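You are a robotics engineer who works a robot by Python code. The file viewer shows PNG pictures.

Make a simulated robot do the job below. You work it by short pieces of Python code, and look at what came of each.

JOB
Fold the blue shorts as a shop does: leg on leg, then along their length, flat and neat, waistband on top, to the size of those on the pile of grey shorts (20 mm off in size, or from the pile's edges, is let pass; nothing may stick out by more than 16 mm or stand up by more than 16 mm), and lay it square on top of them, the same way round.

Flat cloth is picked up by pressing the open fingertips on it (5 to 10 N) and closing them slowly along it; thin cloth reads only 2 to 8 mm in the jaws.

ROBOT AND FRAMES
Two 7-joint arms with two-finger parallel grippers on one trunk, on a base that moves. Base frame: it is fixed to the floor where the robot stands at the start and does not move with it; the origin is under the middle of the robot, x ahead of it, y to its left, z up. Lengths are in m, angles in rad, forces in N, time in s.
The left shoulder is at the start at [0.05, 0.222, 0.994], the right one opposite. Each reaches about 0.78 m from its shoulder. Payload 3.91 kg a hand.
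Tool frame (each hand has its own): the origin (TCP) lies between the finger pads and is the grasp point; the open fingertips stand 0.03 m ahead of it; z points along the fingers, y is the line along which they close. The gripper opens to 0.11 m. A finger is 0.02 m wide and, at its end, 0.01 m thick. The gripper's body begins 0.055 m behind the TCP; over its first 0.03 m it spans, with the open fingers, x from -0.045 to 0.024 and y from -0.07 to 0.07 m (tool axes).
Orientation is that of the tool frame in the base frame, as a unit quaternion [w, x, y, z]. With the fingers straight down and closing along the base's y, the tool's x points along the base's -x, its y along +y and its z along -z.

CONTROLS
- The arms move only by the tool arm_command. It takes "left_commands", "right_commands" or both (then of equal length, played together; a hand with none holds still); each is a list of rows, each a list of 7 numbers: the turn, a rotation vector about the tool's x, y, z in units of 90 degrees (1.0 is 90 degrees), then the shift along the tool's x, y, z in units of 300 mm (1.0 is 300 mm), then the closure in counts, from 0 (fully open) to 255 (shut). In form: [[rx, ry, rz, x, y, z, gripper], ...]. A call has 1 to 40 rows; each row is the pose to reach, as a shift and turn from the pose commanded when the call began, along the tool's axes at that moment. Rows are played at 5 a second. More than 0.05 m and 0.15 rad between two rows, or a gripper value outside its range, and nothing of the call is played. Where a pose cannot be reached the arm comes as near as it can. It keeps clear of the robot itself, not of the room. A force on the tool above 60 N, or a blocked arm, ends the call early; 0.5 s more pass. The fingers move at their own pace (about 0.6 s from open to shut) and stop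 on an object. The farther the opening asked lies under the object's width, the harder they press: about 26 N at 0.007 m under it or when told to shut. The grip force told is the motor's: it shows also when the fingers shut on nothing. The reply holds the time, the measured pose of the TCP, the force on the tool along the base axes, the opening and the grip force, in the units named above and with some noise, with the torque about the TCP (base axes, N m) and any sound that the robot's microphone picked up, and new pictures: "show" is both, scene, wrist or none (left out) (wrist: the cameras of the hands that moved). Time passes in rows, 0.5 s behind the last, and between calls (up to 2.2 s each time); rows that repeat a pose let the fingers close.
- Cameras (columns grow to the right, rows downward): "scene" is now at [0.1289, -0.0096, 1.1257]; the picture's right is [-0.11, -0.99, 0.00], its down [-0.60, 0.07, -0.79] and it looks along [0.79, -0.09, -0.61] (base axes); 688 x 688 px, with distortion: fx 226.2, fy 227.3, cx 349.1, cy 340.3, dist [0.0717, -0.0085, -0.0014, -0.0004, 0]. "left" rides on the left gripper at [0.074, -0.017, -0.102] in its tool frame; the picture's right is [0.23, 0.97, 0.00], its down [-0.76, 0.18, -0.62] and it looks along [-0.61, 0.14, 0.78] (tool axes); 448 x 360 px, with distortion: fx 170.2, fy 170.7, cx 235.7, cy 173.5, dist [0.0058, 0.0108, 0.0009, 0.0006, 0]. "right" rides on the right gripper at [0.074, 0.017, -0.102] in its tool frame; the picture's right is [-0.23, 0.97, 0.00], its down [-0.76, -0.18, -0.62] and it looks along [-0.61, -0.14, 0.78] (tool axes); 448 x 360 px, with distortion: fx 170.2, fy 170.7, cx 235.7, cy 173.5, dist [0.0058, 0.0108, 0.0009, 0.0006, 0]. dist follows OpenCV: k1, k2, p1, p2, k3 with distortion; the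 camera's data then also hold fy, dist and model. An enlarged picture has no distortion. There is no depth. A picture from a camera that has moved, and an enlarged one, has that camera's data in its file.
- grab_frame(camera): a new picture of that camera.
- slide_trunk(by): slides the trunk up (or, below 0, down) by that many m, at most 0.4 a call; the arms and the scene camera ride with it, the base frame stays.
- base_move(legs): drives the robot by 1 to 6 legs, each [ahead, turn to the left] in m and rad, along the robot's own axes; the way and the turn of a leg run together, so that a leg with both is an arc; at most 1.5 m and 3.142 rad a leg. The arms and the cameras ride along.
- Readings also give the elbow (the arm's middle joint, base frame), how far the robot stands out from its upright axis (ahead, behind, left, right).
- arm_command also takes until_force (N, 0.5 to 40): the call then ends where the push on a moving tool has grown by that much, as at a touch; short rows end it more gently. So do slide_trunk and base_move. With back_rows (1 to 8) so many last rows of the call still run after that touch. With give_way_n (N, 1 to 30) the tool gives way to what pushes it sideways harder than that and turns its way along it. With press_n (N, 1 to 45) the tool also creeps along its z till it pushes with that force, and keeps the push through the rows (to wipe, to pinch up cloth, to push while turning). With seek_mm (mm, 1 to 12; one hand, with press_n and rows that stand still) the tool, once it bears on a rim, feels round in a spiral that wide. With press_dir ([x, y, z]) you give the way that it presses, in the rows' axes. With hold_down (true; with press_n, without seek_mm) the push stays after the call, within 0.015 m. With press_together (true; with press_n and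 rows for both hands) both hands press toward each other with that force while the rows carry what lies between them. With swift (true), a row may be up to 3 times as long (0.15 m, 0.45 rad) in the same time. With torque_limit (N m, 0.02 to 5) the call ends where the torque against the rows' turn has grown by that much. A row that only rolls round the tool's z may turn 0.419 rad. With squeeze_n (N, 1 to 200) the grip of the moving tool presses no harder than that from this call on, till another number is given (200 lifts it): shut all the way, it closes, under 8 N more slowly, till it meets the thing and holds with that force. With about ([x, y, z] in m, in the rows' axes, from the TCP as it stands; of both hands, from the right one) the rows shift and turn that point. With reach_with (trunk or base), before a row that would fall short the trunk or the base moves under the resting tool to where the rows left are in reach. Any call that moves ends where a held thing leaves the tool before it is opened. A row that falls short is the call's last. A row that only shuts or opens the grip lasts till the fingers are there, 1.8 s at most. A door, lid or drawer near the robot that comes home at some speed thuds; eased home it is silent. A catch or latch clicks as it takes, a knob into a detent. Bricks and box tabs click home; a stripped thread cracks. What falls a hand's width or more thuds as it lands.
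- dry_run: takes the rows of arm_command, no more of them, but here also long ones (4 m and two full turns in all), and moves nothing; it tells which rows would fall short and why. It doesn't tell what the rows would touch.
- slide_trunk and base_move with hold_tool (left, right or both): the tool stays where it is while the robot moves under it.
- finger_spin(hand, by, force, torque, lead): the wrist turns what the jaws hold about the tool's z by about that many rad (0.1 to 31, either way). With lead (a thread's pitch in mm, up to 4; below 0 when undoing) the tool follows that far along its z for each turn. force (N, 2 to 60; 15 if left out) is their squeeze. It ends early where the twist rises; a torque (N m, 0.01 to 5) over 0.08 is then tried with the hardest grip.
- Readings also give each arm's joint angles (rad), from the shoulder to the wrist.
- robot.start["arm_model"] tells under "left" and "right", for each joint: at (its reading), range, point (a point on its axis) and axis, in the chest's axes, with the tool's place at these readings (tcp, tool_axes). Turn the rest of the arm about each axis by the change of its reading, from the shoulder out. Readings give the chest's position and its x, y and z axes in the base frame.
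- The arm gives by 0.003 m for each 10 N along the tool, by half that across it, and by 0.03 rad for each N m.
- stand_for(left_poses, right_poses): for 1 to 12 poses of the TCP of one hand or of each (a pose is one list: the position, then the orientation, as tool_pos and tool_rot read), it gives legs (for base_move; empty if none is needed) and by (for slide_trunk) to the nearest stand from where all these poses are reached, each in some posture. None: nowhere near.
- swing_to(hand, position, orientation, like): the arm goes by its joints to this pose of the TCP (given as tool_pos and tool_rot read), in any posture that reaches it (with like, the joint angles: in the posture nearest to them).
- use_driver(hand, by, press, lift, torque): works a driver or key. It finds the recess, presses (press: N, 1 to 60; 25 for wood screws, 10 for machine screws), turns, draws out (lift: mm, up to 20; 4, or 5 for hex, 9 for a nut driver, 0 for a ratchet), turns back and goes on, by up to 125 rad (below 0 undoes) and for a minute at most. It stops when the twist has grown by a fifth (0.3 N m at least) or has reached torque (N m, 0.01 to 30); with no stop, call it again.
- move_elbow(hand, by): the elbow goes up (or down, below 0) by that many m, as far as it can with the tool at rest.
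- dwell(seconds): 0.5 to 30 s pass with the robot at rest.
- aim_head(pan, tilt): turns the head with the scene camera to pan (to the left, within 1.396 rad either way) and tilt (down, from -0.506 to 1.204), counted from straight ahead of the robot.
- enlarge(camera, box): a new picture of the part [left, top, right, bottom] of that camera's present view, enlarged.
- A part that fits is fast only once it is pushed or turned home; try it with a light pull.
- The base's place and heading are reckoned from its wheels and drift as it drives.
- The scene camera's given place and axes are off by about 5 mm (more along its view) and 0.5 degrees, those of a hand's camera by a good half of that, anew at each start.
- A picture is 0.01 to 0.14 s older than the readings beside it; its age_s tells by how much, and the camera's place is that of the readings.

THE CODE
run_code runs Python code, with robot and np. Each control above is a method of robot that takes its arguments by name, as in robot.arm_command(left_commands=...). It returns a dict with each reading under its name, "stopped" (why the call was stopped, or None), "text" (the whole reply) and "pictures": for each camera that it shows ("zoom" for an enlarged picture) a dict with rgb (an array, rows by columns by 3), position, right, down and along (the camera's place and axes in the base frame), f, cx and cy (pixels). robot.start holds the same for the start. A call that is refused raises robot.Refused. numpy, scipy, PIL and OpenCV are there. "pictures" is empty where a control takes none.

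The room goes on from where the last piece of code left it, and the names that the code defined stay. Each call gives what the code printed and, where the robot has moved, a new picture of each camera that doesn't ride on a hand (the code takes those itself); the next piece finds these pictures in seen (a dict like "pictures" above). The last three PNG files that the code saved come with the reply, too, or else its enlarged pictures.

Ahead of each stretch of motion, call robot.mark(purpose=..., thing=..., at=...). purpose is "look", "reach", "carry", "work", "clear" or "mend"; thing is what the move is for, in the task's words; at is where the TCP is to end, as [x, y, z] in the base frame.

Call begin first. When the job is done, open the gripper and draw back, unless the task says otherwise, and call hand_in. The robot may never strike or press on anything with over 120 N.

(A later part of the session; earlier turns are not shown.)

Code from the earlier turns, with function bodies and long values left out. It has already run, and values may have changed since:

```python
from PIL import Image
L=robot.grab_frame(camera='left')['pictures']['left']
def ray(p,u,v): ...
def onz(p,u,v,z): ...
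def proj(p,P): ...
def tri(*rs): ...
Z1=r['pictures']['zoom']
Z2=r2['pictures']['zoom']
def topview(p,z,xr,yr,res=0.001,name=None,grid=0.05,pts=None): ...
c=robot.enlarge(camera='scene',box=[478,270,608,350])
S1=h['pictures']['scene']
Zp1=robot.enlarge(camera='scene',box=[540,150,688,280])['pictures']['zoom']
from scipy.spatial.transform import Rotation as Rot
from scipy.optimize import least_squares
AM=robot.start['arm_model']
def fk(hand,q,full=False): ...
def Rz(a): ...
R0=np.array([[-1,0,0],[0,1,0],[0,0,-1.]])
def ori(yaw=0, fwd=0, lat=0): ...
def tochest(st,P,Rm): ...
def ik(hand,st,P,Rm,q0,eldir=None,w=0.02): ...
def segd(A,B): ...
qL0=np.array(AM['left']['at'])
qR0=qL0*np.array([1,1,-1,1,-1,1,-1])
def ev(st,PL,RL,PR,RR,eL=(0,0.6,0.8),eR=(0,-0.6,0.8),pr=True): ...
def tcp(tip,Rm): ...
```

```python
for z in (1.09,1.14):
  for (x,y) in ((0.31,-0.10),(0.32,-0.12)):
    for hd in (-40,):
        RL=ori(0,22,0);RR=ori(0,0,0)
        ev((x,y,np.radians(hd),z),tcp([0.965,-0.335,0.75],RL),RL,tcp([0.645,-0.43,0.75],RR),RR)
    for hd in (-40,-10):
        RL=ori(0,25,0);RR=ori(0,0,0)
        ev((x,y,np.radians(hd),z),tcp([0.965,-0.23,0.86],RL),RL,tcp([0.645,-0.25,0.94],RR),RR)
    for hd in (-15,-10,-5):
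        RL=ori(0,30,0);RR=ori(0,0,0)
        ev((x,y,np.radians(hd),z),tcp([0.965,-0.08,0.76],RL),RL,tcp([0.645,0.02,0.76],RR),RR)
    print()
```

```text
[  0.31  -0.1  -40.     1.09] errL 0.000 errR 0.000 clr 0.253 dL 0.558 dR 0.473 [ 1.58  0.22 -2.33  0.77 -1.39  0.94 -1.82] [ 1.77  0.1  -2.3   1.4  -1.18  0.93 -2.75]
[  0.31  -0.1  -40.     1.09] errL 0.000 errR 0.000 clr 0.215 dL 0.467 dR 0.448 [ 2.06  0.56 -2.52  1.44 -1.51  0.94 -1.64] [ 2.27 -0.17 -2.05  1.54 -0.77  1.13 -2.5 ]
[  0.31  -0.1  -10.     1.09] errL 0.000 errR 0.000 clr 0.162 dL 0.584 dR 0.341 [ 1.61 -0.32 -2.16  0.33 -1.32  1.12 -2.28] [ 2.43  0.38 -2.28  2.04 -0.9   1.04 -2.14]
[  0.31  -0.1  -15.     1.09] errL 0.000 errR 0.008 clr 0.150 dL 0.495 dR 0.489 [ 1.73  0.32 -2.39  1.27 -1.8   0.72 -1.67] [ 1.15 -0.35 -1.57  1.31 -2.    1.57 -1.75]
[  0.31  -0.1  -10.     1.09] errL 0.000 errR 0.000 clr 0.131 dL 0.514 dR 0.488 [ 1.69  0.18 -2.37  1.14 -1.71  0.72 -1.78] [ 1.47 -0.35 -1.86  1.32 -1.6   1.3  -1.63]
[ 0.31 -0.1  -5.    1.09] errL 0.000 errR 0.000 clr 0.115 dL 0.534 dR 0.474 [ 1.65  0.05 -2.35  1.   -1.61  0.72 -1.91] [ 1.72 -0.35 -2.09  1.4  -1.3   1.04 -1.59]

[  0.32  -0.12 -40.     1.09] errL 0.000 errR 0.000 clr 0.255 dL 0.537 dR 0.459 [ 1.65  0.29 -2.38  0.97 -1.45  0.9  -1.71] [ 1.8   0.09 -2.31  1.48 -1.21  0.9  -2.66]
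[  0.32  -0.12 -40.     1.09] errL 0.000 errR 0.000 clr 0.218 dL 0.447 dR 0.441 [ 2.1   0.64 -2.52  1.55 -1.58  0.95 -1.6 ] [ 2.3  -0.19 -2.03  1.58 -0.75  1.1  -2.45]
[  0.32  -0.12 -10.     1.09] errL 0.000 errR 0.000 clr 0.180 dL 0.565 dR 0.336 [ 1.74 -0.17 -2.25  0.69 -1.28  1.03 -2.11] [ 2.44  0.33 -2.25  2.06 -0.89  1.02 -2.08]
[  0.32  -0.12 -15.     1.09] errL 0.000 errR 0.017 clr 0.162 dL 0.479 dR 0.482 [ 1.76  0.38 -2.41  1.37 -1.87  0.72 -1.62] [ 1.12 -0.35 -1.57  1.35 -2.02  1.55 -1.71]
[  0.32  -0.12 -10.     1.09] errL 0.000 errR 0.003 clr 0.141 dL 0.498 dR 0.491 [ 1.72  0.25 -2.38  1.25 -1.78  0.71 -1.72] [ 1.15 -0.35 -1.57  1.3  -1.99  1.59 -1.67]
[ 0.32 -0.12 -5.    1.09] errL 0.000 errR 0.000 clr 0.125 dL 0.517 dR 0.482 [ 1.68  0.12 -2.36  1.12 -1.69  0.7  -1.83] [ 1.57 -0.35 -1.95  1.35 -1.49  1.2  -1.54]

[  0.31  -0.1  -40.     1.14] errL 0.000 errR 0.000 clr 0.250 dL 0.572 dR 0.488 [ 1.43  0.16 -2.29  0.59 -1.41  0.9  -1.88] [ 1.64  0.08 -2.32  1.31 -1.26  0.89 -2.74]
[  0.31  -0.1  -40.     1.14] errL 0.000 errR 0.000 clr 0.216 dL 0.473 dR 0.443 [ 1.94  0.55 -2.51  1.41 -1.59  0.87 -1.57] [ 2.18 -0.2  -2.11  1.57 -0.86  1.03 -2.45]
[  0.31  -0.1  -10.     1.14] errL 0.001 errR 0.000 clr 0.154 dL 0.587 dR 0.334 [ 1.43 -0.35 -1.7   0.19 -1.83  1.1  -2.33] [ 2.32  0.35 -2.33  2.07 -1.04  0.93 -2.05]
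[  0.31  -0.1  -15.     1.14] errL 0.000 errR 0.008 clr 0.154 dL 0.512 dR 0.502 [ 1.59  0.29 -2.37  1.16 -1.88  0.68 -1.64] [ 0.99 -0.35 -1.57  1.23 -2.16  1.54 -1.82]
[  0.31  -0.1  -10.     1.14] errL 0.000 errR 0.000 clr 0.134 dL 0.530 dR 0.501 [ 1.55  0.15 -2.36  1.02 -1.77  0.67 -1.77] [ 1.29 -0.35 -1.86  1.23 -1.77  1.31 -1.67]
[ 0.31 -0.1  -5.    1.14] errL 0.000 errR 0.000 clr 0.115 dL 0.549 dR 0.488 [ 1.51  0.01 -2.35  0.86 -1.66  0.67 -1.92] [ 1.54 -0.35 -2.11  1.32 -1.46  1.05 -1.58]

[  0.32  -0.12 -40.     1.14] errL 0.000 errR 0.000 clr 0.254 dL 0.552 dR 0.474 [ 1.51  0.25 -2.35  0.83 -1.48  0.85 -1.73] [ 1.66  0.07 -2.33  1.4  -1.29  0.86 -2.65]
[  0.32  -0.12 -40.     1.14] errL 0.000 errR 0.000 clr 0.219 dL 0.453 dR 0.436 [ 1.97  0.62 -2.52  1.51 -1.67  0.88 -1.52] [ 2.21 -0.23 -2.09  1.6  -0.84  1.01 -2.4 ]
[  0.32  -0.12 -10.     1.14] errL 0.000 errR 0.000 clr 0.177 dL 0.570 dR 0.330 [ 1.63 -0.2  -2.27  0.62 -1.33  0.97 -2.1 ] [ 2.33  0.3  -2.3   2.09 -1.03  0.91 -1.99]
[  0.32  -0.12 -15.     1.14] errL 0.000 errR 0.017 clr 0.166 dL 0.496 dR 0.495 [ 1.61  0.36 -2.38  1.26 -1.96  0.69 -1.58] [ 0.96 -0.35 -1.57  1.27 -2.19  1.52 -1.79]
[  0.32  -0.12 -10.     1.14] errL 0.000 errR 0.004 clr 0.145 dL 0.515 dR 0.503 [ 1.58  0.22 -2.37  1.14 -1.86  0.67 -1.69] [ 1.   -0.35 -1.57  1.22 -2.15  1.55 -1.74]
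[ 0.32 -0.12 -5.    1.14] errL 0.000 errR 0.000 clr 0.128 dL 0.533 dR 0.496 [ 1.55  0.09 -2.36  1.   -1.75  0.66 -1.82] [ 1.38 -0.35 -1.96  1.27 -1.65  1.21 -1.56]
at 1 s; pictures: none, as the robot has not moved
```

```python
for z in (1.05,1.10):
  for (x,y) in ((0.31,-0.10),(0.32,-0.12)):
    for hd in (-15,-10,-5):
      for lr in (0,10):
        RL=ori(0,22,-30);RR=ori(0,0,lr)
        ev((x,y,np.radians(hd),z),tcp([0.965,-0.08,0.76],RL),RL,tcp([0.645,0.02,0.76],RR),RR,eL=(0,0.9,0.45))
    print()
```

```text
[  0.31  -0.1  -15.     1.05] errL 0.000 errR 0.008 clr 0.183 dL 0.487 dR 0.481 [ 1.61  0.69 -2.04  1.32 -1.38  0.51 -2.21] [ 1.29 -0.35 -1.57  1.36 -1.85  1.57 -1.7 ]
[  0.31  -0.1  -15.     1.05] errL 0.000 errR 0.000 clr 0.197 dL 0.487 dR 0.469 [ 1.61  0.69 -2.04  1.32 -1.38  0.51 -2.21] [ 1.72 -0.35 -1.94  1.43 -1.34  1.01 -1.7 ]
[  0.31  -0.1  -10.     1.05] errL 0.000 errR 0.000 clr 0.161 dL 0.506 dR 0.480 [ 1.57  0.54 -1.99  1.2  -1.31  0.55 -2.31] [ 1.62 -0.35 -1.85  1.36 -1.46  1.29 -1.62]
[  0.31  -0.1  -10.     1.05] errL 0.000 errR 0.000 clr 0.189 dL 0.506 dR 0.454 [ 1.57  0.54 -1.99  1.2  -1.31  0.55 -2.31] [ 1.92 -0.35 -2.12  1.51 -1.1   0.79 -1.71]
[ 0.31 -0.1  -5.    1.05] errL 0.000 errR 0.000 clr 0.149 dL 0.525 dR 0.466 [ 1.54  0.39 -1.95  1.07 -1.24  0.59 -2.41] [ 1.87 -0.35 -2.08  1.44 -1.16  1.03 -1.62]
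[ 0.31 -0.1  -5.    1.05] errL 0.000 errR 0.000 clr 0.179 dL 0.525 dR 0.439 [ 1.54  0.39 -1.95  1.07 -1.24  0.59 -2.41] [ 2.02 -0.32 -2.22  1.59 -0.98  0.68 -1.7 ]

[  0.32  -0.12 -15.     1.05] errL 0.000 errR 0.018 clr 0.191 dL 0.474 dR 0.475 [ 1.64  0.76 -2.07  1.4  -1.4   0.5  -2.21] [ 1.27 -0.35 -1.57  1.4  -1.87  1.54 -1.66]
[  0.32  -0.12 -15.     1.05] errL 0.000 errR 0.000 clr 0.198 dL 0.474 dR 0.475 [ 1.64  0.76 -2.07  1.4  -1.4   0.5  -2.21] [ 1.47 -0.35 -1.74  1.39 -1.63  1.25 -1.65]
[  0.32  -0.12 -10.     1.05] errL 0.000 errR 0.004 clr 0.169 dL 0.493 dR 0.483 [ 1.59  0.62 -2.01  1.28 -1.33  0.53 -2.29] [ 1.3  -0.35 -1.57  1.35 -1.84  1.59 -1.62]
[  0.32  -0.12 -10.     1.05] errL 0.000 errR 0.000 clr 0.190 dL 0.493 dR 0.461 [ 1.59  0.62 -2.01  1.28 -1.33  0.53 -2.29] [ 1.8  -0.35 -2.    1.47 -1.27  0.92 -1.62]
[ 0.32 -0.12 -5.    1.05] errL 0.000 errR 0.000 clr 0.152 dL 0.512 dR 0.475 [ 1.56  0.47 -1.97  1.16 -1.26  0.57 -2.39] [ 1.71 -0.35 -1.93  1.39 -1.35  1.19 -1.55]
[ 0.32 -0.12 -5.    1.05] errL 0.000 errR 0.000 clr 0.181 dL 0.512 dR 0.447 [ 1.56  0.47 -1.97  1.16 -1.26  0.57 -2.39] [ 1.97 -0.35 -2.16  1.55 -1.06  0.74 -1.62]

[  0.31  -0.1  -15.     1.1 ] errL 0.000 errR 0.008 clr 0.182 dL 0.501 dR 0.491 [ 1.49  0.65 -2.02  1.23 -1.38  0.44 -2.26] [ 1.11 -0.35 -1.57  1.3  -2.03  1.57 -1.76]
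[  0.31  -0.1  -15.     1.1 ] errL 0.000 errR 0.000 clr 0.195 dL 0.501 dR 0.479 [ 1.49  0.65 -2.02  1.23 -1.38  0.44 -2.26] [ 1.53 -0.35 -1.96  1.37 -1.51  1.02 -1.69]
[  0.31  -0.1  -10.     1.1 ] errL 0.000 errR 0.000 clr 0.159 dL 0.519 dR 0.490 [ 1.45  0.5  -1.97  1.11 -1.3   0.49 -2.37] [ 1.43 -0.35 -1.86  1.3  -1.63  1.3  -1.64]
[  0.31  -0.1  -10.     1.1 ] errL 0.000 errR 0.000 clr 0.186 dL 0.519 dR 0.465 [ 1.45  0.5  -1.97  1.11 -1.3   0.49 -2.37] [ 1.73 -0.35 -2.14  1.45 -1.29  0.81 -1.65]
[ 0.31 -0.1  -5.    1.1 ] errL 0.000 errR 0.000 clr 0.145 dL 0.538 dR 0.476 [ 1.42  0.35 -1.93  0.96 -1.23  0.54 -2.5 ] [ 1.68 -0.35 -2.09  1.39 -1.34  1.04 -1.58]
[ 0.31 -0.1  -5.    1.1 ] errL 0.000 errR 0.000 clr 0.174 dL 0.538 dR 0.450 [ 1.42  0.35 -1.93  0.96 -1.23  0.54 -2.5 ] [ 1.86 -0.35 -2.27  1.53 -1.14  0.65 -1.63]

[  0.32  -0.12 -15.     1.1 ] errL 0.000 errR 0.017 clr 0.197 dL 0.489 dR 0.485 [ 1.51  0.72 -2.04  1.31 -1.41  0.42 -2.25] [ 1.09 -0.35 -1.57  1.34 -2.06  1.55 -1.73]
[  0.32  -0.12 -15.     1.1 ] errL 0.000 errR 0.000 clr 0.197 dL 0.489 dR 0.485 [ 1.51  0.72 -2.04  1.31 -1.41  0.42 -2.25] [ 1.31 -0.35 -1.76  1.33 -1.77  1.24 -1.68]
[  0.32  -0.12 -10.     1.1 ] errL 0.000 errR 0.003 clr 0.167 dL 0.507 dR 0.493 [ 1.47  0.58 -1.99  1.19 -1.33  0.47 -2.35] [ 1.12 -0.35 -1.57  1.29 -2.02  1.58 -1.68]
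[  0.32  -0.12 -10.     1.1 ] errL 0.000 errR 0.000 clr 0.188 dL 0.507 dR 0.472 [ 1.47  0.58 -1.99  1.19 -1.33  0.47 -2.35] [ 1.61 -0.35 -2.03  1.41 -1.45  0.94 -1.59]
[ 0.32 -0.12 -5.    1.1 ] errL 0.000 errR 0.000 clr 0.149 dL 0.525 dR 0.485 [ 1.44  0.43 -1.95  1.06 -1.26  0.51 -2.47] [ 1.53 -0.35 -1.95  1.34 -1.52  1.21 -1.54]
[ 0.32 -0.12 -5.    1.1 ] errL 0.000 errR 0.000 clr 0.178 dL 0.525 dR 0.457 [ 1.44  0.43 -1.95  1.06 -1.26  0.51 -2.47] [ 1.78 -0.35 -2.18  1.49 -1.27  0.75 -1.55]
at 1 s; pictures: none, as the robot has not moved
```

```python
def brief(r,keys=('clock','left_tool_pos','left_tool_rot','left_wrist_force','left_grip_width','left_gripper_force','left_joint angles','right_tool_pos','right_tool_rot','right_wrist_force','right_grip_width','right_gripper_force','right_joint angles','robot x, y, heading','chest position','stopped')):
    for k in keys: print(k,r.get(k))
robot.mark(purpose='reach',thing='blue shorts',at=[0.70,-0.36,1.08])
r=robot.slide_trunk(by=0.08)
print(r['stopped'],r['chest position'],r['stands out'],r['robot x, y, heading'])
r=robot.base_move(legs=[[0.337,-0.70]])
print(r['text'])
S2=r['pictures']['scene'];last=r
```

```text
None [0.0001, 0.0, 1.0743] [0.51, 0.29, 0.36, 0.53] [-0.0012, -0.0007, 0.005]
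clock: 9.1
left_tool_pos: [0.6851, -0.2702, 1.074]
left_tool_rot: [0.0, 0.276, 0.961, 0.0]
left_wrist_force: [0.2, -1.0, -1.0]
left_ft_torque: [0.12, -0.1, -0.08]
left_grip_width: 0.1099
left_gripper_force: 0.1
left_joint angles: [2.091, 0.309, -1.707, 1.351, -1.093, 1.707, -2.101]
left_elbow: [0.675, 0.014, 1.216]
right_tool_pos: [0.376, -0.4618, 1.1144]
right_tool_rot: [-0.001, 0.276, 0.961, 0.0]
right_wrist_force: [1.9, 0.7, -0.7]
right_ft_torque: [-0.07, 0.04, -0.06]
right_grip_width: 0.1099
right_gripper_force: 0.0
right_joint angles: [-0.12, 2.196, 0.691, 2.026, -0.778, 1.695, -2.368]
right_elbow: [0.096, -0.508, 1.255]
trunk travel left (down, up): [-0.316, 0.166]
robot x, y, heading: [0.2608, -0.0778, -0.56]
stands out: [0.51, 0.29, 0.36, 0.53]
chest position: [0.263, -0.0747, 1.0743]
chest axes: [[0.8482, -0.5297, 0.0], [0.5297, 0.8482, 0.0], [0.0, 0.0, 1.0]]
head pan, tilt: [0.0, 1.0]
stops so far: 1
stopped in leg 1: the robot was blocked (the scanner: something stands in the base's way); the commanded pose is now the measured one
at 9 s; pictures: scene
```

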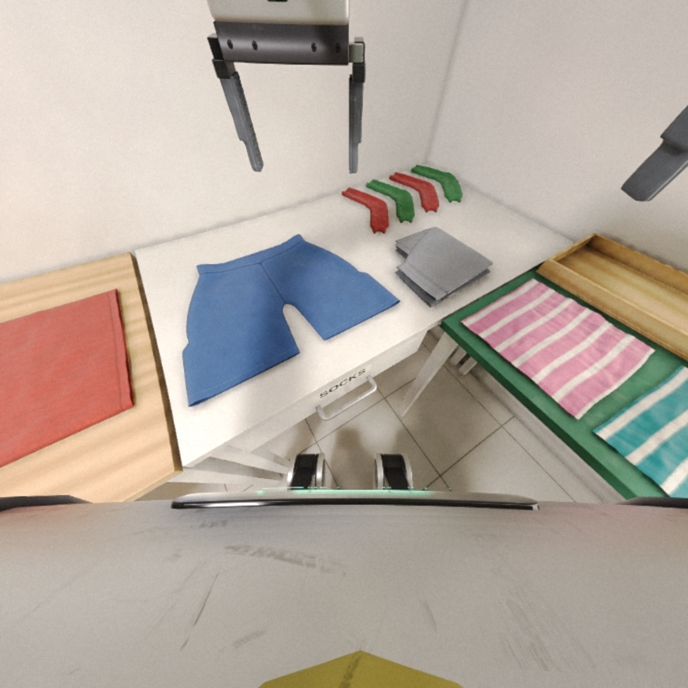

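```python
Zs2=robot.enlarge(camera='scene',box=[170,200,410,440])['pictures']['zoom']
Zp2=robot.enlarge(camera='scene',box=[380,205,505,330])['pictures']['zoom']
L2=robot.grab_frame(camera='left')['pictures']['left']
R2=robot.grab_frame(camera='right')['pictures']['right']
_=topview(Zs2,0.753,(0.5,1.1),(-0.55,0.1),res=0.0007,name='top1.png')
Image.fromarray(Zp2['rgb']).save('zp2.png')
Image.fromarray(np.vstack([L2['rgb'],R2['rgb']])).resize((896,1440),Image.LANCZOS).save('LR.png')
```

```text
at 9 s; pictures: top1.png, zp2.png, LR.png
```

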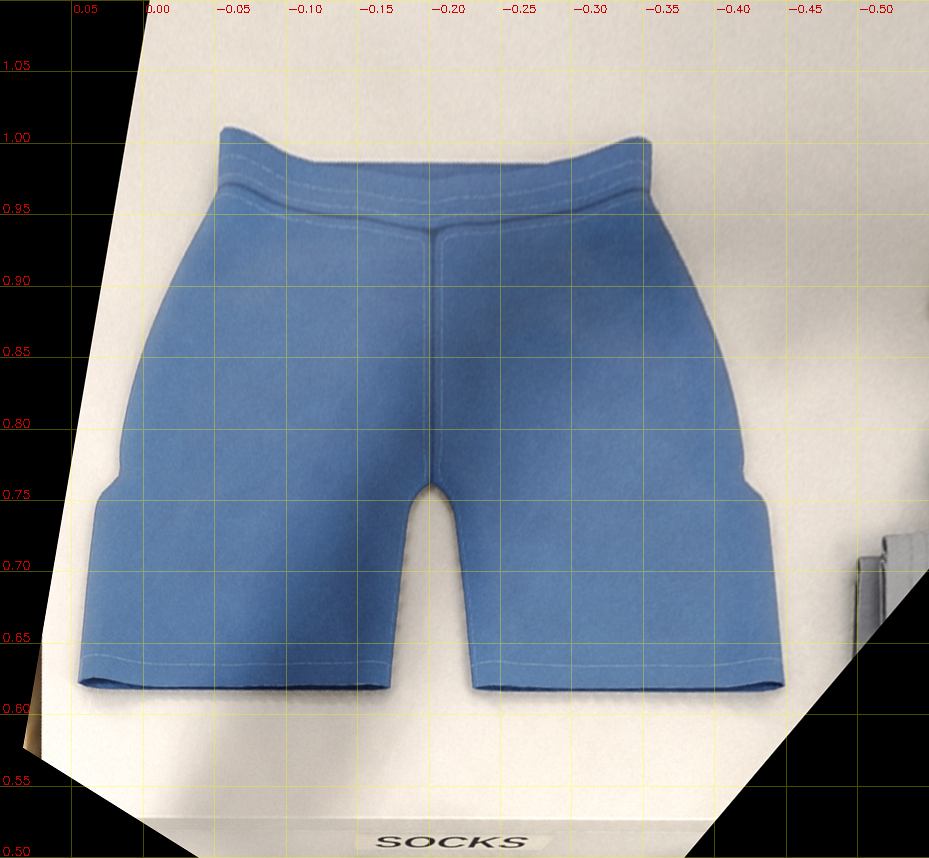

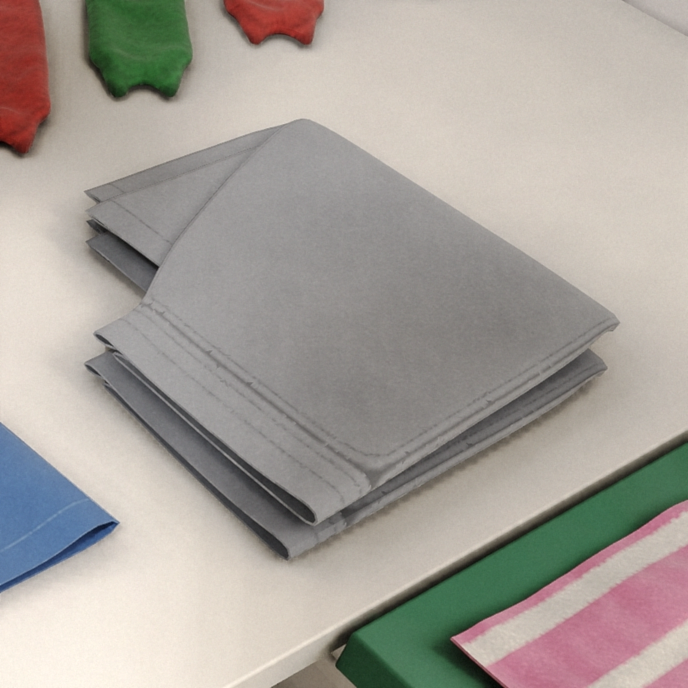

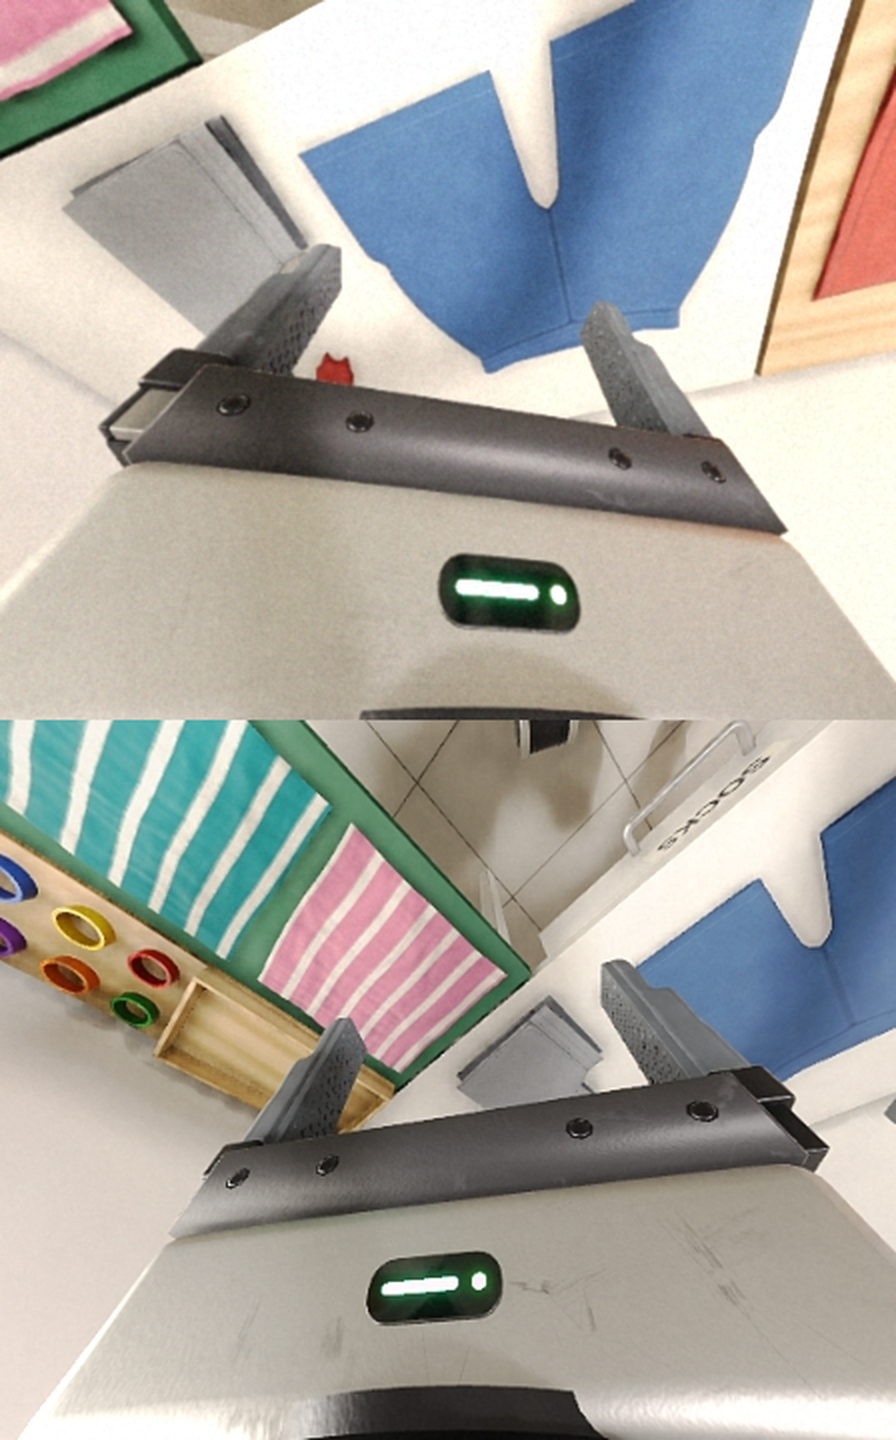

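```python
Lp2=robot.enlarge(camera='left',box=[25,45,180,175])['pictures']['zoom']
Rp2=robot.enlarge(camera='right',box=[220,125,320,205])['pictures']['zoom']
Image.fromarray(Lp2['rgb']).resize((896,720),Image.LANCZOS).save('a.png')
Image.fromarray(Rp2['rgb']).resize((896,720),Image.LANCZOS).save('b.png')
Ls2=robot.enlarge(camera='left',box=[140,0,420,200])['pictures']['zoom']
_=topview(Ls2,0.753,(0.5,1.1),(-0.55,0.1),res=0.0007,name='top1.png')
print(Lp2['rgb'].shape,Rp2['rgb'].shape)
```

```text
(358, 448, 3) (358, 448, 3)
at 9 s; pictures: a.png, b.png, top1.png
```

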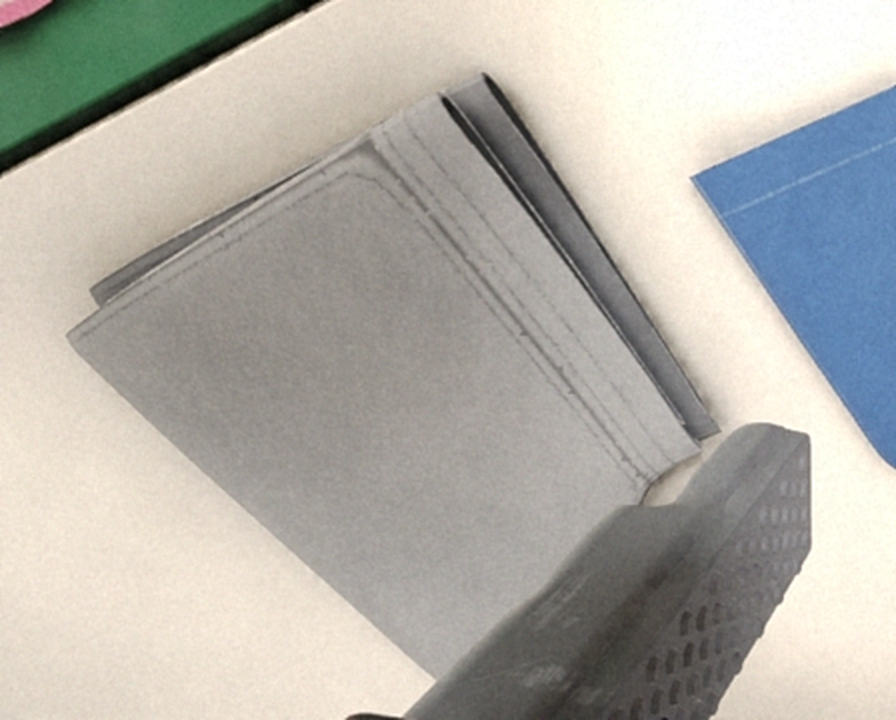

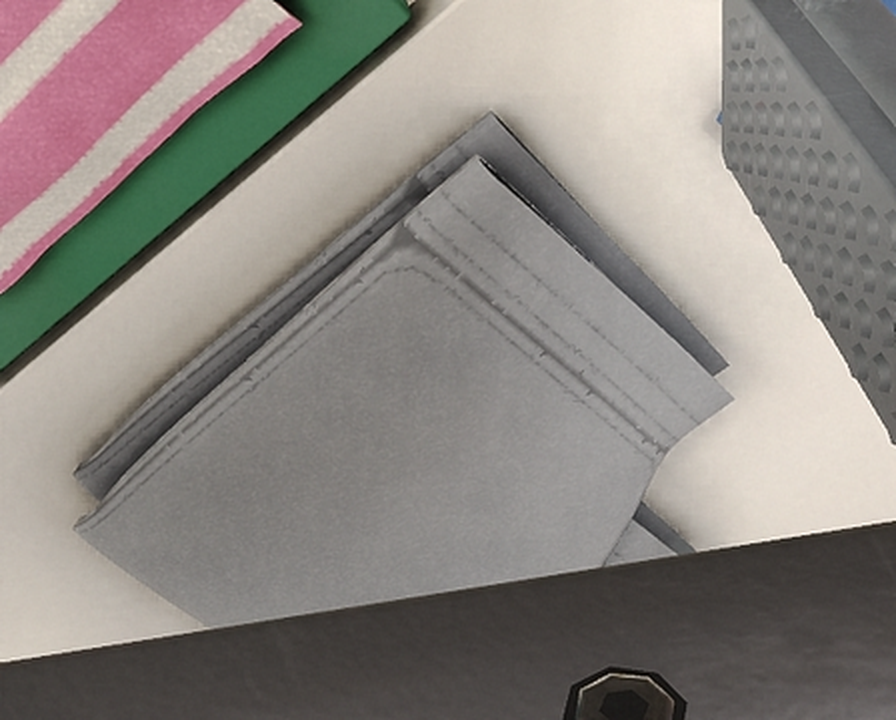

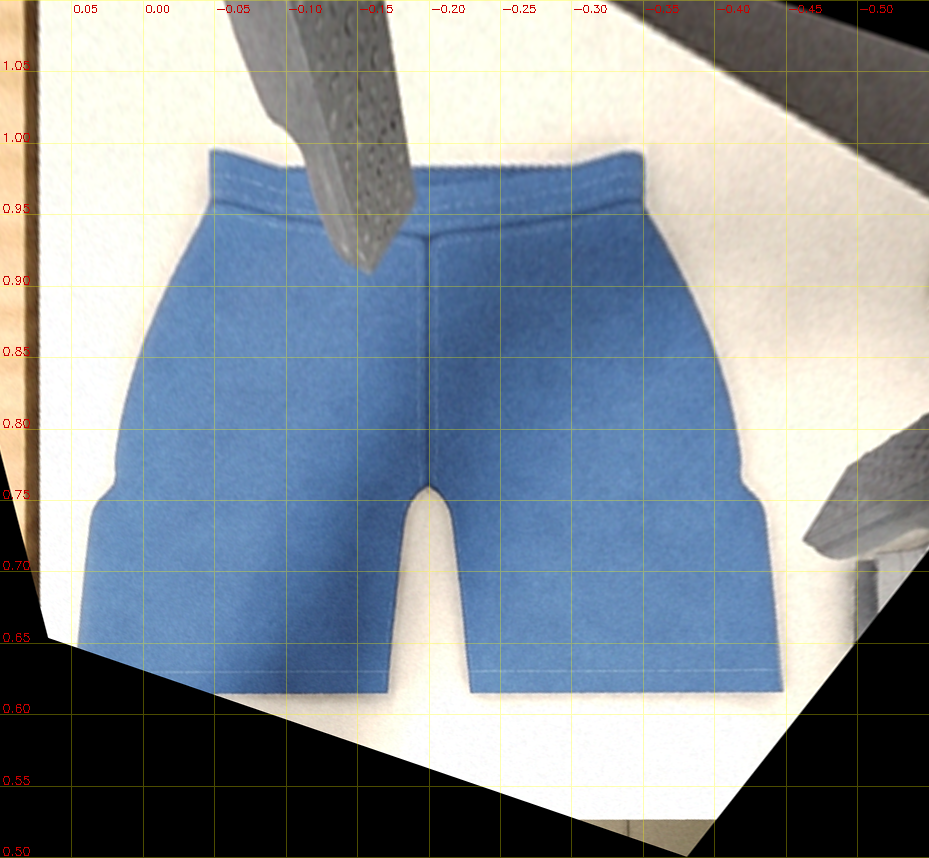

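```python
def h2(p,u,v): return ray(p,u/2-0.25,v/2*358/360-0.25)
print('top waist centre corner',tri(ray(Zp2,316,523),h2(Lp2,441,93),h2(Rp2,478,156)))
print('top waist outer corner',tri(ray(Zp2,95,334),h2(Lp2,701,448),h2(Rp2,734,399)))
print('top fold centre corner',tri(ray(Zp2,619,322),h2(Lp2,67,337),h2(Rp2,74,528)))
print('low waist centre corner',tri(ray(Zp2,288,558),h2(Lp2,484,72),h2(Rp2,492,112)))
print('low waist outer corner',tri(ray(Zp2,85,364),h2(Lp2,720,433),h2(Rp2,729,369)))
print('low fold centre corner',tri(ray(Zp2,607,368),h2(Lp2,90,290),h2(Rp2,74,472)))
for z in (0.78,0.785,0.79): print(z,'fold outer',onz(Zp2,303,119,z),'hem outer',onz(Zp2,85,192,z-0.008),onz(Zp2,88,210,z-0.004))
print('fold outer tri',tri(ray(Zp2,303,119),ray(c['pictures']['zoom'],290,238)))
print('hem outer tri',tri(ray(Zp2,85,192),ray(c['pictures']['zoom'],75,248)))
def tv(p,i,j,z=0.753,xr1=1.1,yr1=0.1,res=0.0007):
    P=np.array([xr1-j*res,yr1-i*res,z]);o=np.array(p['position']);d=P-o;return o,d/np.linalg.norm(d)
print('crotch',tri(tv(Zs2,431,484),tv(Ls2,428,486)))
print('hem outer R',tri(tv(Zs2,785,685),tv(Ls2,783,691)))
print('waist R',tri(tv(Zs2,650,141),tv(Ls2,643,153)))
print('waist L',tri(tv(Zs2,221,129),tv(Ls2,210,150)))
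print('band seam R',tri(tv(Zs2,650,192),tv(Ls2,644,206)))
print('band seam C',tri(tv(Zs2,432,230),tv(Ls2,428,238)))
x0,y0=0.263,-0.0747
for z in (1.0,1.074):
  for hd in (-45,-50):
    RL=ori(0,27,0);RR=ori(0,0,0)
    ev((x0,y0,np.radians(hd),z),tcp([0.96,-0.335,0.75],RL),RL,tcp([0.64,-0.43,0.75],RR),RR)
  for hd in (-15,-10):
    RL=ori(0,27,-30);RR=ori(0,0,5)
    ev((x0,y0,np.radians(hd),z),tcp([0.96,-0.07,0.76],RL),RL,tcp([0.64,0.025,0.76],RR),RR,eL=(0,0.9,0.45))
```

```text
top waist centre corner (array([ 0.5639, -0.5024,  0.7759]), [0.0022, 0.0022, 0.0018])
top waist outer corner (array([ 0.7048, -0.4959,  0.778 ]), [0.0023, 0.0013, 0.0015])
top fold centre corner (array([ 0.5803, -0.7094,  0.7784]), [0.0021, 0.0029, 0.0022])
low waist centre corner (array([ 0.5626, -0.4921,  0.7612]), [0.0018, 0.0019, 0.0015])
low waist outer corner (array([ 0.7051, -0.4931,  0.762 ]), [0.003, 0.0016, 0.002])
low fold centre corner (array([ 0.569 , -0.698 ,  0.7643]), [0.0021, 0.0029, 0.0023])
0.78 fold outer [ 0.777  -0.6961  0.78  ] hem outer [ 0.7968 -0.5655  0.772 ] [ 0.7798 -0.5532  0.776 ]
0.785 fold outer [ 0.7717 -0.689   0.785 ] hem outer [ 0.7914 -0.5602  0.777 ] [ 0.7745 -0.548   0.781 ]
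0.79 fold outer [ 0.7664 -0.6819  0.79  ] hem outer [ 0.786  -0.5549  0.782 ] [ 0.7693 -0.5428  0.786 ]
fold outer tri (array([ 0.7723, -0.6844,  0.7842]), [0.004, 0.004])
hem outer tri (array([ 0.7997, -0.5693,  0.7692]), [0.0007, 0.0007])
crotch (array([ 0.7583, -0.2006,  0.7565]), [0.0007, 0.0007])
hem outer R (array([ 0.6163, -0.4447,  0.7597]), [0.0002, 0.0002])
waist R (array([ 0.9796, -0.347 ,  0.7675]), [0.0005, 0.0005])
waist L (array([ 0.9724, -0.0589,  0.7776]), [0.0004, 0.0004])
band seam R (array([ 0.9431, -0.3469,  0.7687]), [0.0, 0.0])
band seam C (array([ 0.9261, -0.2008,  0.7625]), [0.0001, 0.0001])
[  0.26  -0.07 -45.     1.  ] errL 0.000 errR 0.000 clr 0.237 dL 0.559 dR 0.526 [ 1.73  0.3  -2.35  0.75 -1.38  1.03 -1.88] [ 1.73  0.01 -1.98  1.06 -1.22  1.3  -2.95]
[  0.26  -0.07 -50.     1.  ] errL 0.000 errR 0.004 clr 0.241 dL 0.540 dR 0.538 [ 1.81  0.45 -2.42  0.94 -1.41  1.   -1.78] [ 1.54 -0.08 -1.64  0.96 -1.57  1.49 -2.95]
[  0.26  -0.07 -15.     1.  ] errL 0.000 errR 0.000 clr 0.162 dL 0.506 dR 0.494 [ 1.67  0.61 -2.02  1.2  -1.37  0.56 -2.2 ] [ 1.8  -0.35 -1.87  1.28 -1.21  1.19 -1.87]
[  0.26  -0.07 -10.     1.  ] errL 0.000 errR 0.000 clr 0.153 dL 0.525 dR 0.479 [ 1.63  0.45 -1.97  1.06 -1.29  0.59 -2.3 ] [ 2.04 -0.35 -2.12  1.37 -0.87  0.96 -1.93]
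[  0.26  -0.07 -45.     1.07] errL 0.000 errR 0.000 clr 0.234 dL 0.571 dR 0.535 [ 1.54  0.25 -2.31  0.6  -1.42  0.95 -1.88] [ 1.53 -0.01 -1.92  0.99 -1.41  1.26 -2.95]
[  0.26  -0.07 -50.     1.07] errL 0.000 errR 0.006 clr 0.240 dL 0.553 dR 0.543 [ 1.63  0.42 -2.38  0.82 -1.47  0.91 -1.75] [ 1.45 -0.11 -1.78  0.91 -1.57  1.33 -2.95]
[  0.26  -0.07 -15.     1.07] errL 0.000 errR 0.000 clr 0.159 dL 0.522 dR 0.503 [ 1.5   0.56 -2.    1.09 -1.39  0.45 -2.25] [ 1.53 -0.35 -1.87  1.22 -1.48  1.21 -1.84]
[  0.26  -0.07 -10.     1.07] errL 0.000 errR 0.000 clr 0.148 dL 0.540 dR 0.488 [ 1.47  0.4  -1.95  0.94 -1.29  0.49 -2.39] [ 1.78 -0.35 -2.14  1.32 -1.14  0.94 -1.84]
at 9 s; pictures: none, as the robot has not moved
```

```python
from scipy.spatial.transform import Slerp
def q2R(q): return Rot.from_quat([q[1],q[2],q[3],q[0]]).as_matrix()
def R2q(Rm):
    q=Rot.from_matrix(Rm).as_quat();return [float(q[3]),float(q[0]),float(q[1]),float(q[2])]
def pose(hand): return np.array(last[hand+'_tool_pos']),q2R(last[hand+'_tool_rot'])
def tip(hand):
    P,Rm=pose(hand);return P+0.03*Rm[:,2]
def cnt(w): return float(np.clip(255*(1-w/0.11),0,255))
def mkrows(hand,seq,start=None):
    P0,R0_=start if start is not None else pose(hand)
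    return [[float(v) for v in list(Rot.from_matrix(R0_.T@Rm).as_rotvec()/(np.pi/2))+list(R0_.T@(np.array(P)-P0)/0.3)+[cnt(w)]] for P,Rm,w in seq]
def slerp(Ra,Rb,t): return Ra@Rot.from_rotvec(t*Rot.from_matrix(Ra.T@Rb).as_rotvec()).as_matrix()
def ease(t,k=0.6): return (1-k)*t+k*(0.5-0.5*np.cos(np.pi*t))
def line(a,b,n,via=None,k=0.6):
    out=[]
    for i in range(1,n+1):
        t=ease(i/n,k)
        P=(1-t)*np.array(a[0])+t*np.array(b[0]) if via is None else (1-t)**2*np.array(a[0])+2*t*(1-t)*np.array(via)+t*t*np.array(b[0])
        out.append((P,slerp(a[1],b[1],t),a[2]+(b[2]-a[2])*t))
    return out
def go(l=None,r=None,dry=False,sl=None,sr=None,**kw):
    global last
    a={}
    if l is not None:a['left_commands']=mkrows('left',l,sl)
    if r is not None:a['right_commands']=mkrows('right',r,sr)
    if dry:
        o=robot.dry_run(**a);print(o['text']);return o
    o=robot.arm_command(**a,**kw);last=o;return o
def st():
    for h in('left','right'):
        print(h,'tip',tip(h),'F',last[h+'_wrist_force'],'w',last[h+'_grip_width'],'gf',last[h+'_gripper_force'],'q',last[h+'_joint angles'],'el',last[h+'_elbow'])
    print('t',last['clock'],'base',last['robot x, y, heading'],'chest',last['chest position'],'stopped',last['stopped'])
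robot.mark(purpose='reach',thing='blue shorts',at=[0.63,-0.36,1.074])
last=robot.base_move(legs=[[0,-0.23]])
st()
RL=ori(0,29,0);RR=ori(-6,8,0)
hl=(tcp([0.955,-0.335,0.80],RL),RL,0.045);hr=(tcp([0.64,-0.433,0.80],RR),RR,0.045)
gl=(tcp([0.962,-0.335,0.75],RL),RL,0.045);gr=(tcp([0.64,-0.433,0.75],RR),RR,0.045)
go(l=line((*pose('left'),0.11),hl,14)+[gl],r=line((*pose('right'),0.11),hr,14)+[gr],dry=True)
```

```text
left tip [ 0.6303 -0.3605  1.0438] F [0.2, -2.2, 0.0] w 0.1099 gf 0.1 q [2.091, 0.309, -1.707, 1.351, -1.094, 1.707, -2.101] el [0.685, -0.0811, 1.216]
right tip [ 0.2854 -0.4773  1.0844] F [2.4, 1.3, -0.9] w 0.1099 gf 0.0 q [-0.12, 2.194, 0.689, 2.026, -0.778, 1.693, -2.37] el [0.002, -0.459, 1.255]
t 10.4 base [0.2616, -0.0701, -0.789] chest [0.2633, -0.0746, 1.0743] stopped None
right hand would fall short: row 9, 10, 11, 12, 13, 14, 15 (row 9: joint 1, 2 at its end (1 is at the shoulder); short by 0.043 m and 0.07 rad; another posture of the arm reaches the last pose; with reach_with the robot looks for a place from which the rows are in reach)
at 10 s; pictures: scene
```

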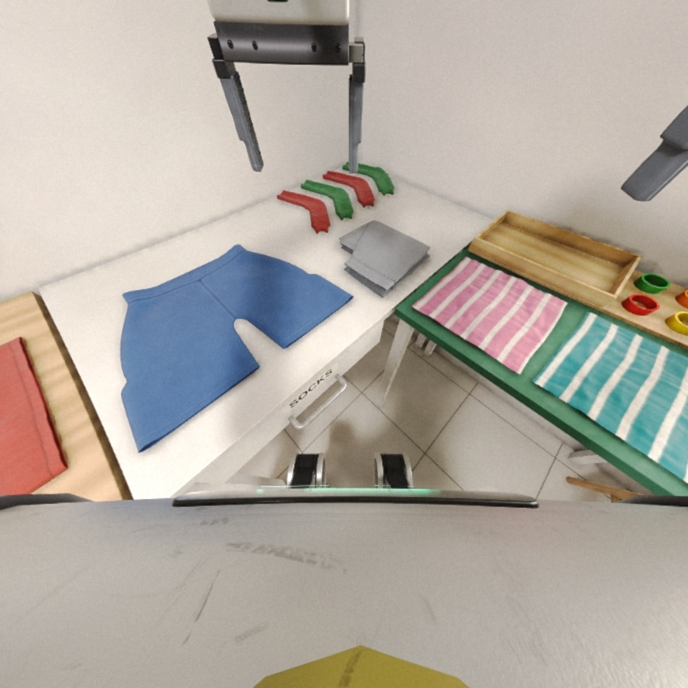

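```python
robot.mark(purpose='reach',thing='blue shorts, right waist corner',at=list(map(float,hl[0])))
go(l=line((*pose('left'),0.11),hl,13,via=[0.88,-0.335,0.95]))
st()
def stand():
    c=last['chest position'];ax=last['chest axes'];return (c[0],c[1],np.arctan2(ax[0][1],ax[0][0]),c[2])
Pr=tcp([0.632,-0.433,0.86],RR)
qr,e,W=ik('right',stand(),Pr,RR,qL0,(0,-0.6,0.8),0.005);print(qr,e)
robot.mark(purpose='reach',thing='blue shorts, right hem corner',at=list(map(float,Pr)))
try:
    last=robot.swing_to(hand='right',position=list(map(float,Pr)),orientation=R2q(RR),like=list(map(float,qr)))
except robot.Refused as ex: print('refused',ex)
st()
def wrists(name='LR.png'):
    a=robot.grab_frame(camera='left')['pictures']['left'];b=robot.grab_frame(camera='right')['pictures']['right']
    Image.fromarray(np.hstack([a['rgb'],b['rgb']])).resize((1792,720),Image.LANCZOS).save(name);return a,b
L3,R3=wrists()
```

```text
left tip [ 0.955  -0.3356  0.8005] F [-0.1, -0.1, -0.3] w 0.0449 gf 0.1 q [1.609, 0.374, -2.065, 0.817, -1.728, 1.093, -1.775] el [0.721, -0.089, 1.076]
right tip [ 0.285  -0.4775  1.0843] F [1.6, 0.7, -2.4] w 0.1099 gf 0.1 q [-0.122, 2.194, 0.689, 2.028, -0.78, 1.693, -2.368] el [0.002, -0.459, 1.255]
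t 13.5 base [0.2615, -0.0701, -0.789] chest [0.263, -0.0747, 1.0746] stopped None
[ 1.9866  0.0606 -2.21    1.3119 -1.0076  1.0205 -2.8224] 2.8658121873893425e-06
left tip [ 0.9548 -0.3358  0.8005] F [-2.5, -1.2, -0.5] w 0.0449 gf 0.2 q [1.602, 0.377, -2.049, 0.817, -1.74, 1.098, -1.777] el [0.722, -0.088, 1.075]
right tip [ 0.632  -0.4327  0.8598] F [0.5, 1.0, -0.7] w 0.1099 gf 0.0 q [1.965, 0.075, -2.176, 1.309, -1.042, 1.042, -2.812] el [0.334, -0.469, 1.179]
t 19.0 base [0.2615, -0.0701, -0.789] chest [0.263, -0.0748, 1.0749] stopped None
at 19 s; pictures: scene, LR.png
```

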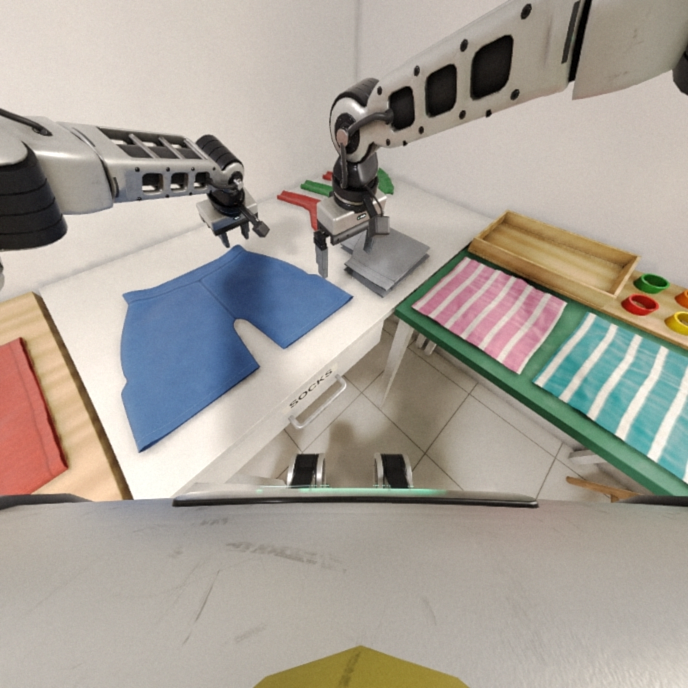

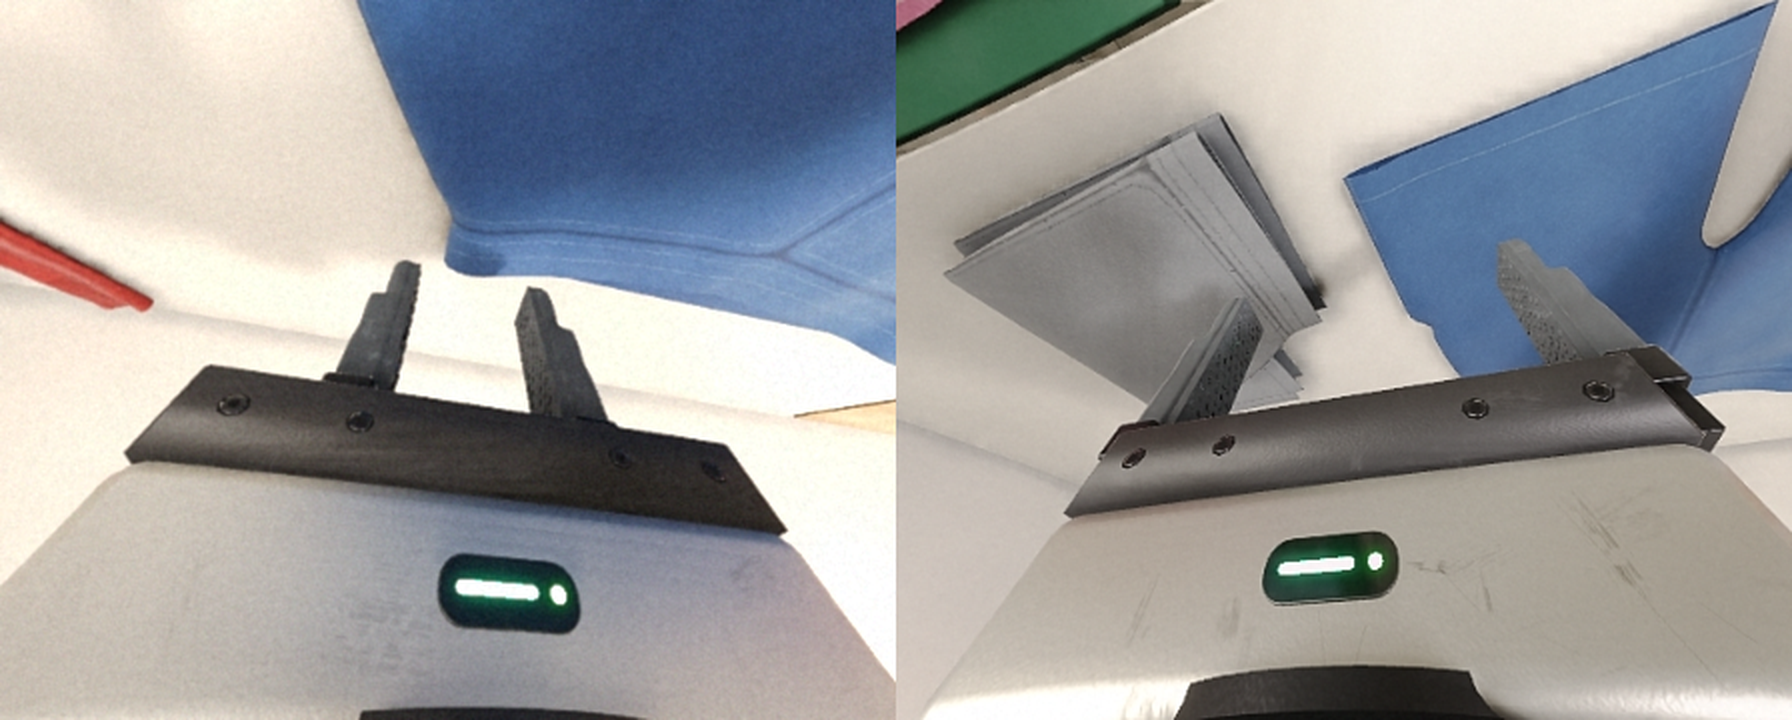

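```python
Rz3=robot.enlarge(camera='right',box=[0,20,260,228])['pictures']['zoom']
Lz3=robot.enlarge(camera='left',box=[170,50,330,178])['pictures']['zoom']
_=topview(Rz3,0.778,(0.53,0.83),(-0.75,-0.38),res=0.0004,name='pile_top.png',grid=0.02)
a1=topview(R3,0.756,(0.58,0.78),(-0.5,-0.35),res=0.0003,grid=0.02)
a2=topview(Lz3,0.760,(0.85,1.05),(-0.42,-0.27),res=0.0003,grid=0.02)
Image.fromarray(np.hstack([a1,a2])).save('c.png')
def hh(p,u,v): return ray(p,u/2-0.25,v/2-0.25)
print('band seam R',tri(hh(L3,453,218),tv(Ls2,644,206)))
print('band seam C',tri(hh(L3,785,256),tv(Ls2,428,238)))
print('hem outer R',tri(hh(R3,1345-896,178),tv(Ls2,783,691)))
print('crotch',tri(hh(R3,1716-896,247),tv(Ls2,428,486)))
print('pile fold centre',tri(hh(R3,945-896,273),h2(Lp2,67,337),h2(Rp2,74,528)))
print('pile waist centre',tri(hh(R3,1197-896,131),h2(Lp2,441,93),h2(Rp2,478,156)))
print('pile waist outer',tri(hh(R3,1321-896,323),h2(Lp2,701,448),h2(Rp2,734,399)))
```

```text
band seam R (array([ 0.9466, -0.3485,  0.7662]), [0.0015, 0.0015])
band seam C (array([ 0.9243, -0.201 ,  0.7663]), [0.0008, 0.0008])
hem outer R (array([ 0.6149, -0.4398,  0.7671]), [0.0019, 0.0019])
crotch (array([ 0.7579, -0.1998,  0.7571]), [0.0005, 0.0005])
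pile fold centre (array([ 0.5808, -0.7091,  0.7771]), [0.0029, 0.0037, 0.0012])
pile waist centre (array([ 0.5644, -0.5008,  0.7776]), [0.0016, 0.0024, 0.0008])
pile waist outer (array([ 0.7053, -0.4953,  0.7788]), [0.0009, 0.0009, 0.0007])
at 19 s; pictures: pile_top.png, c.png
```

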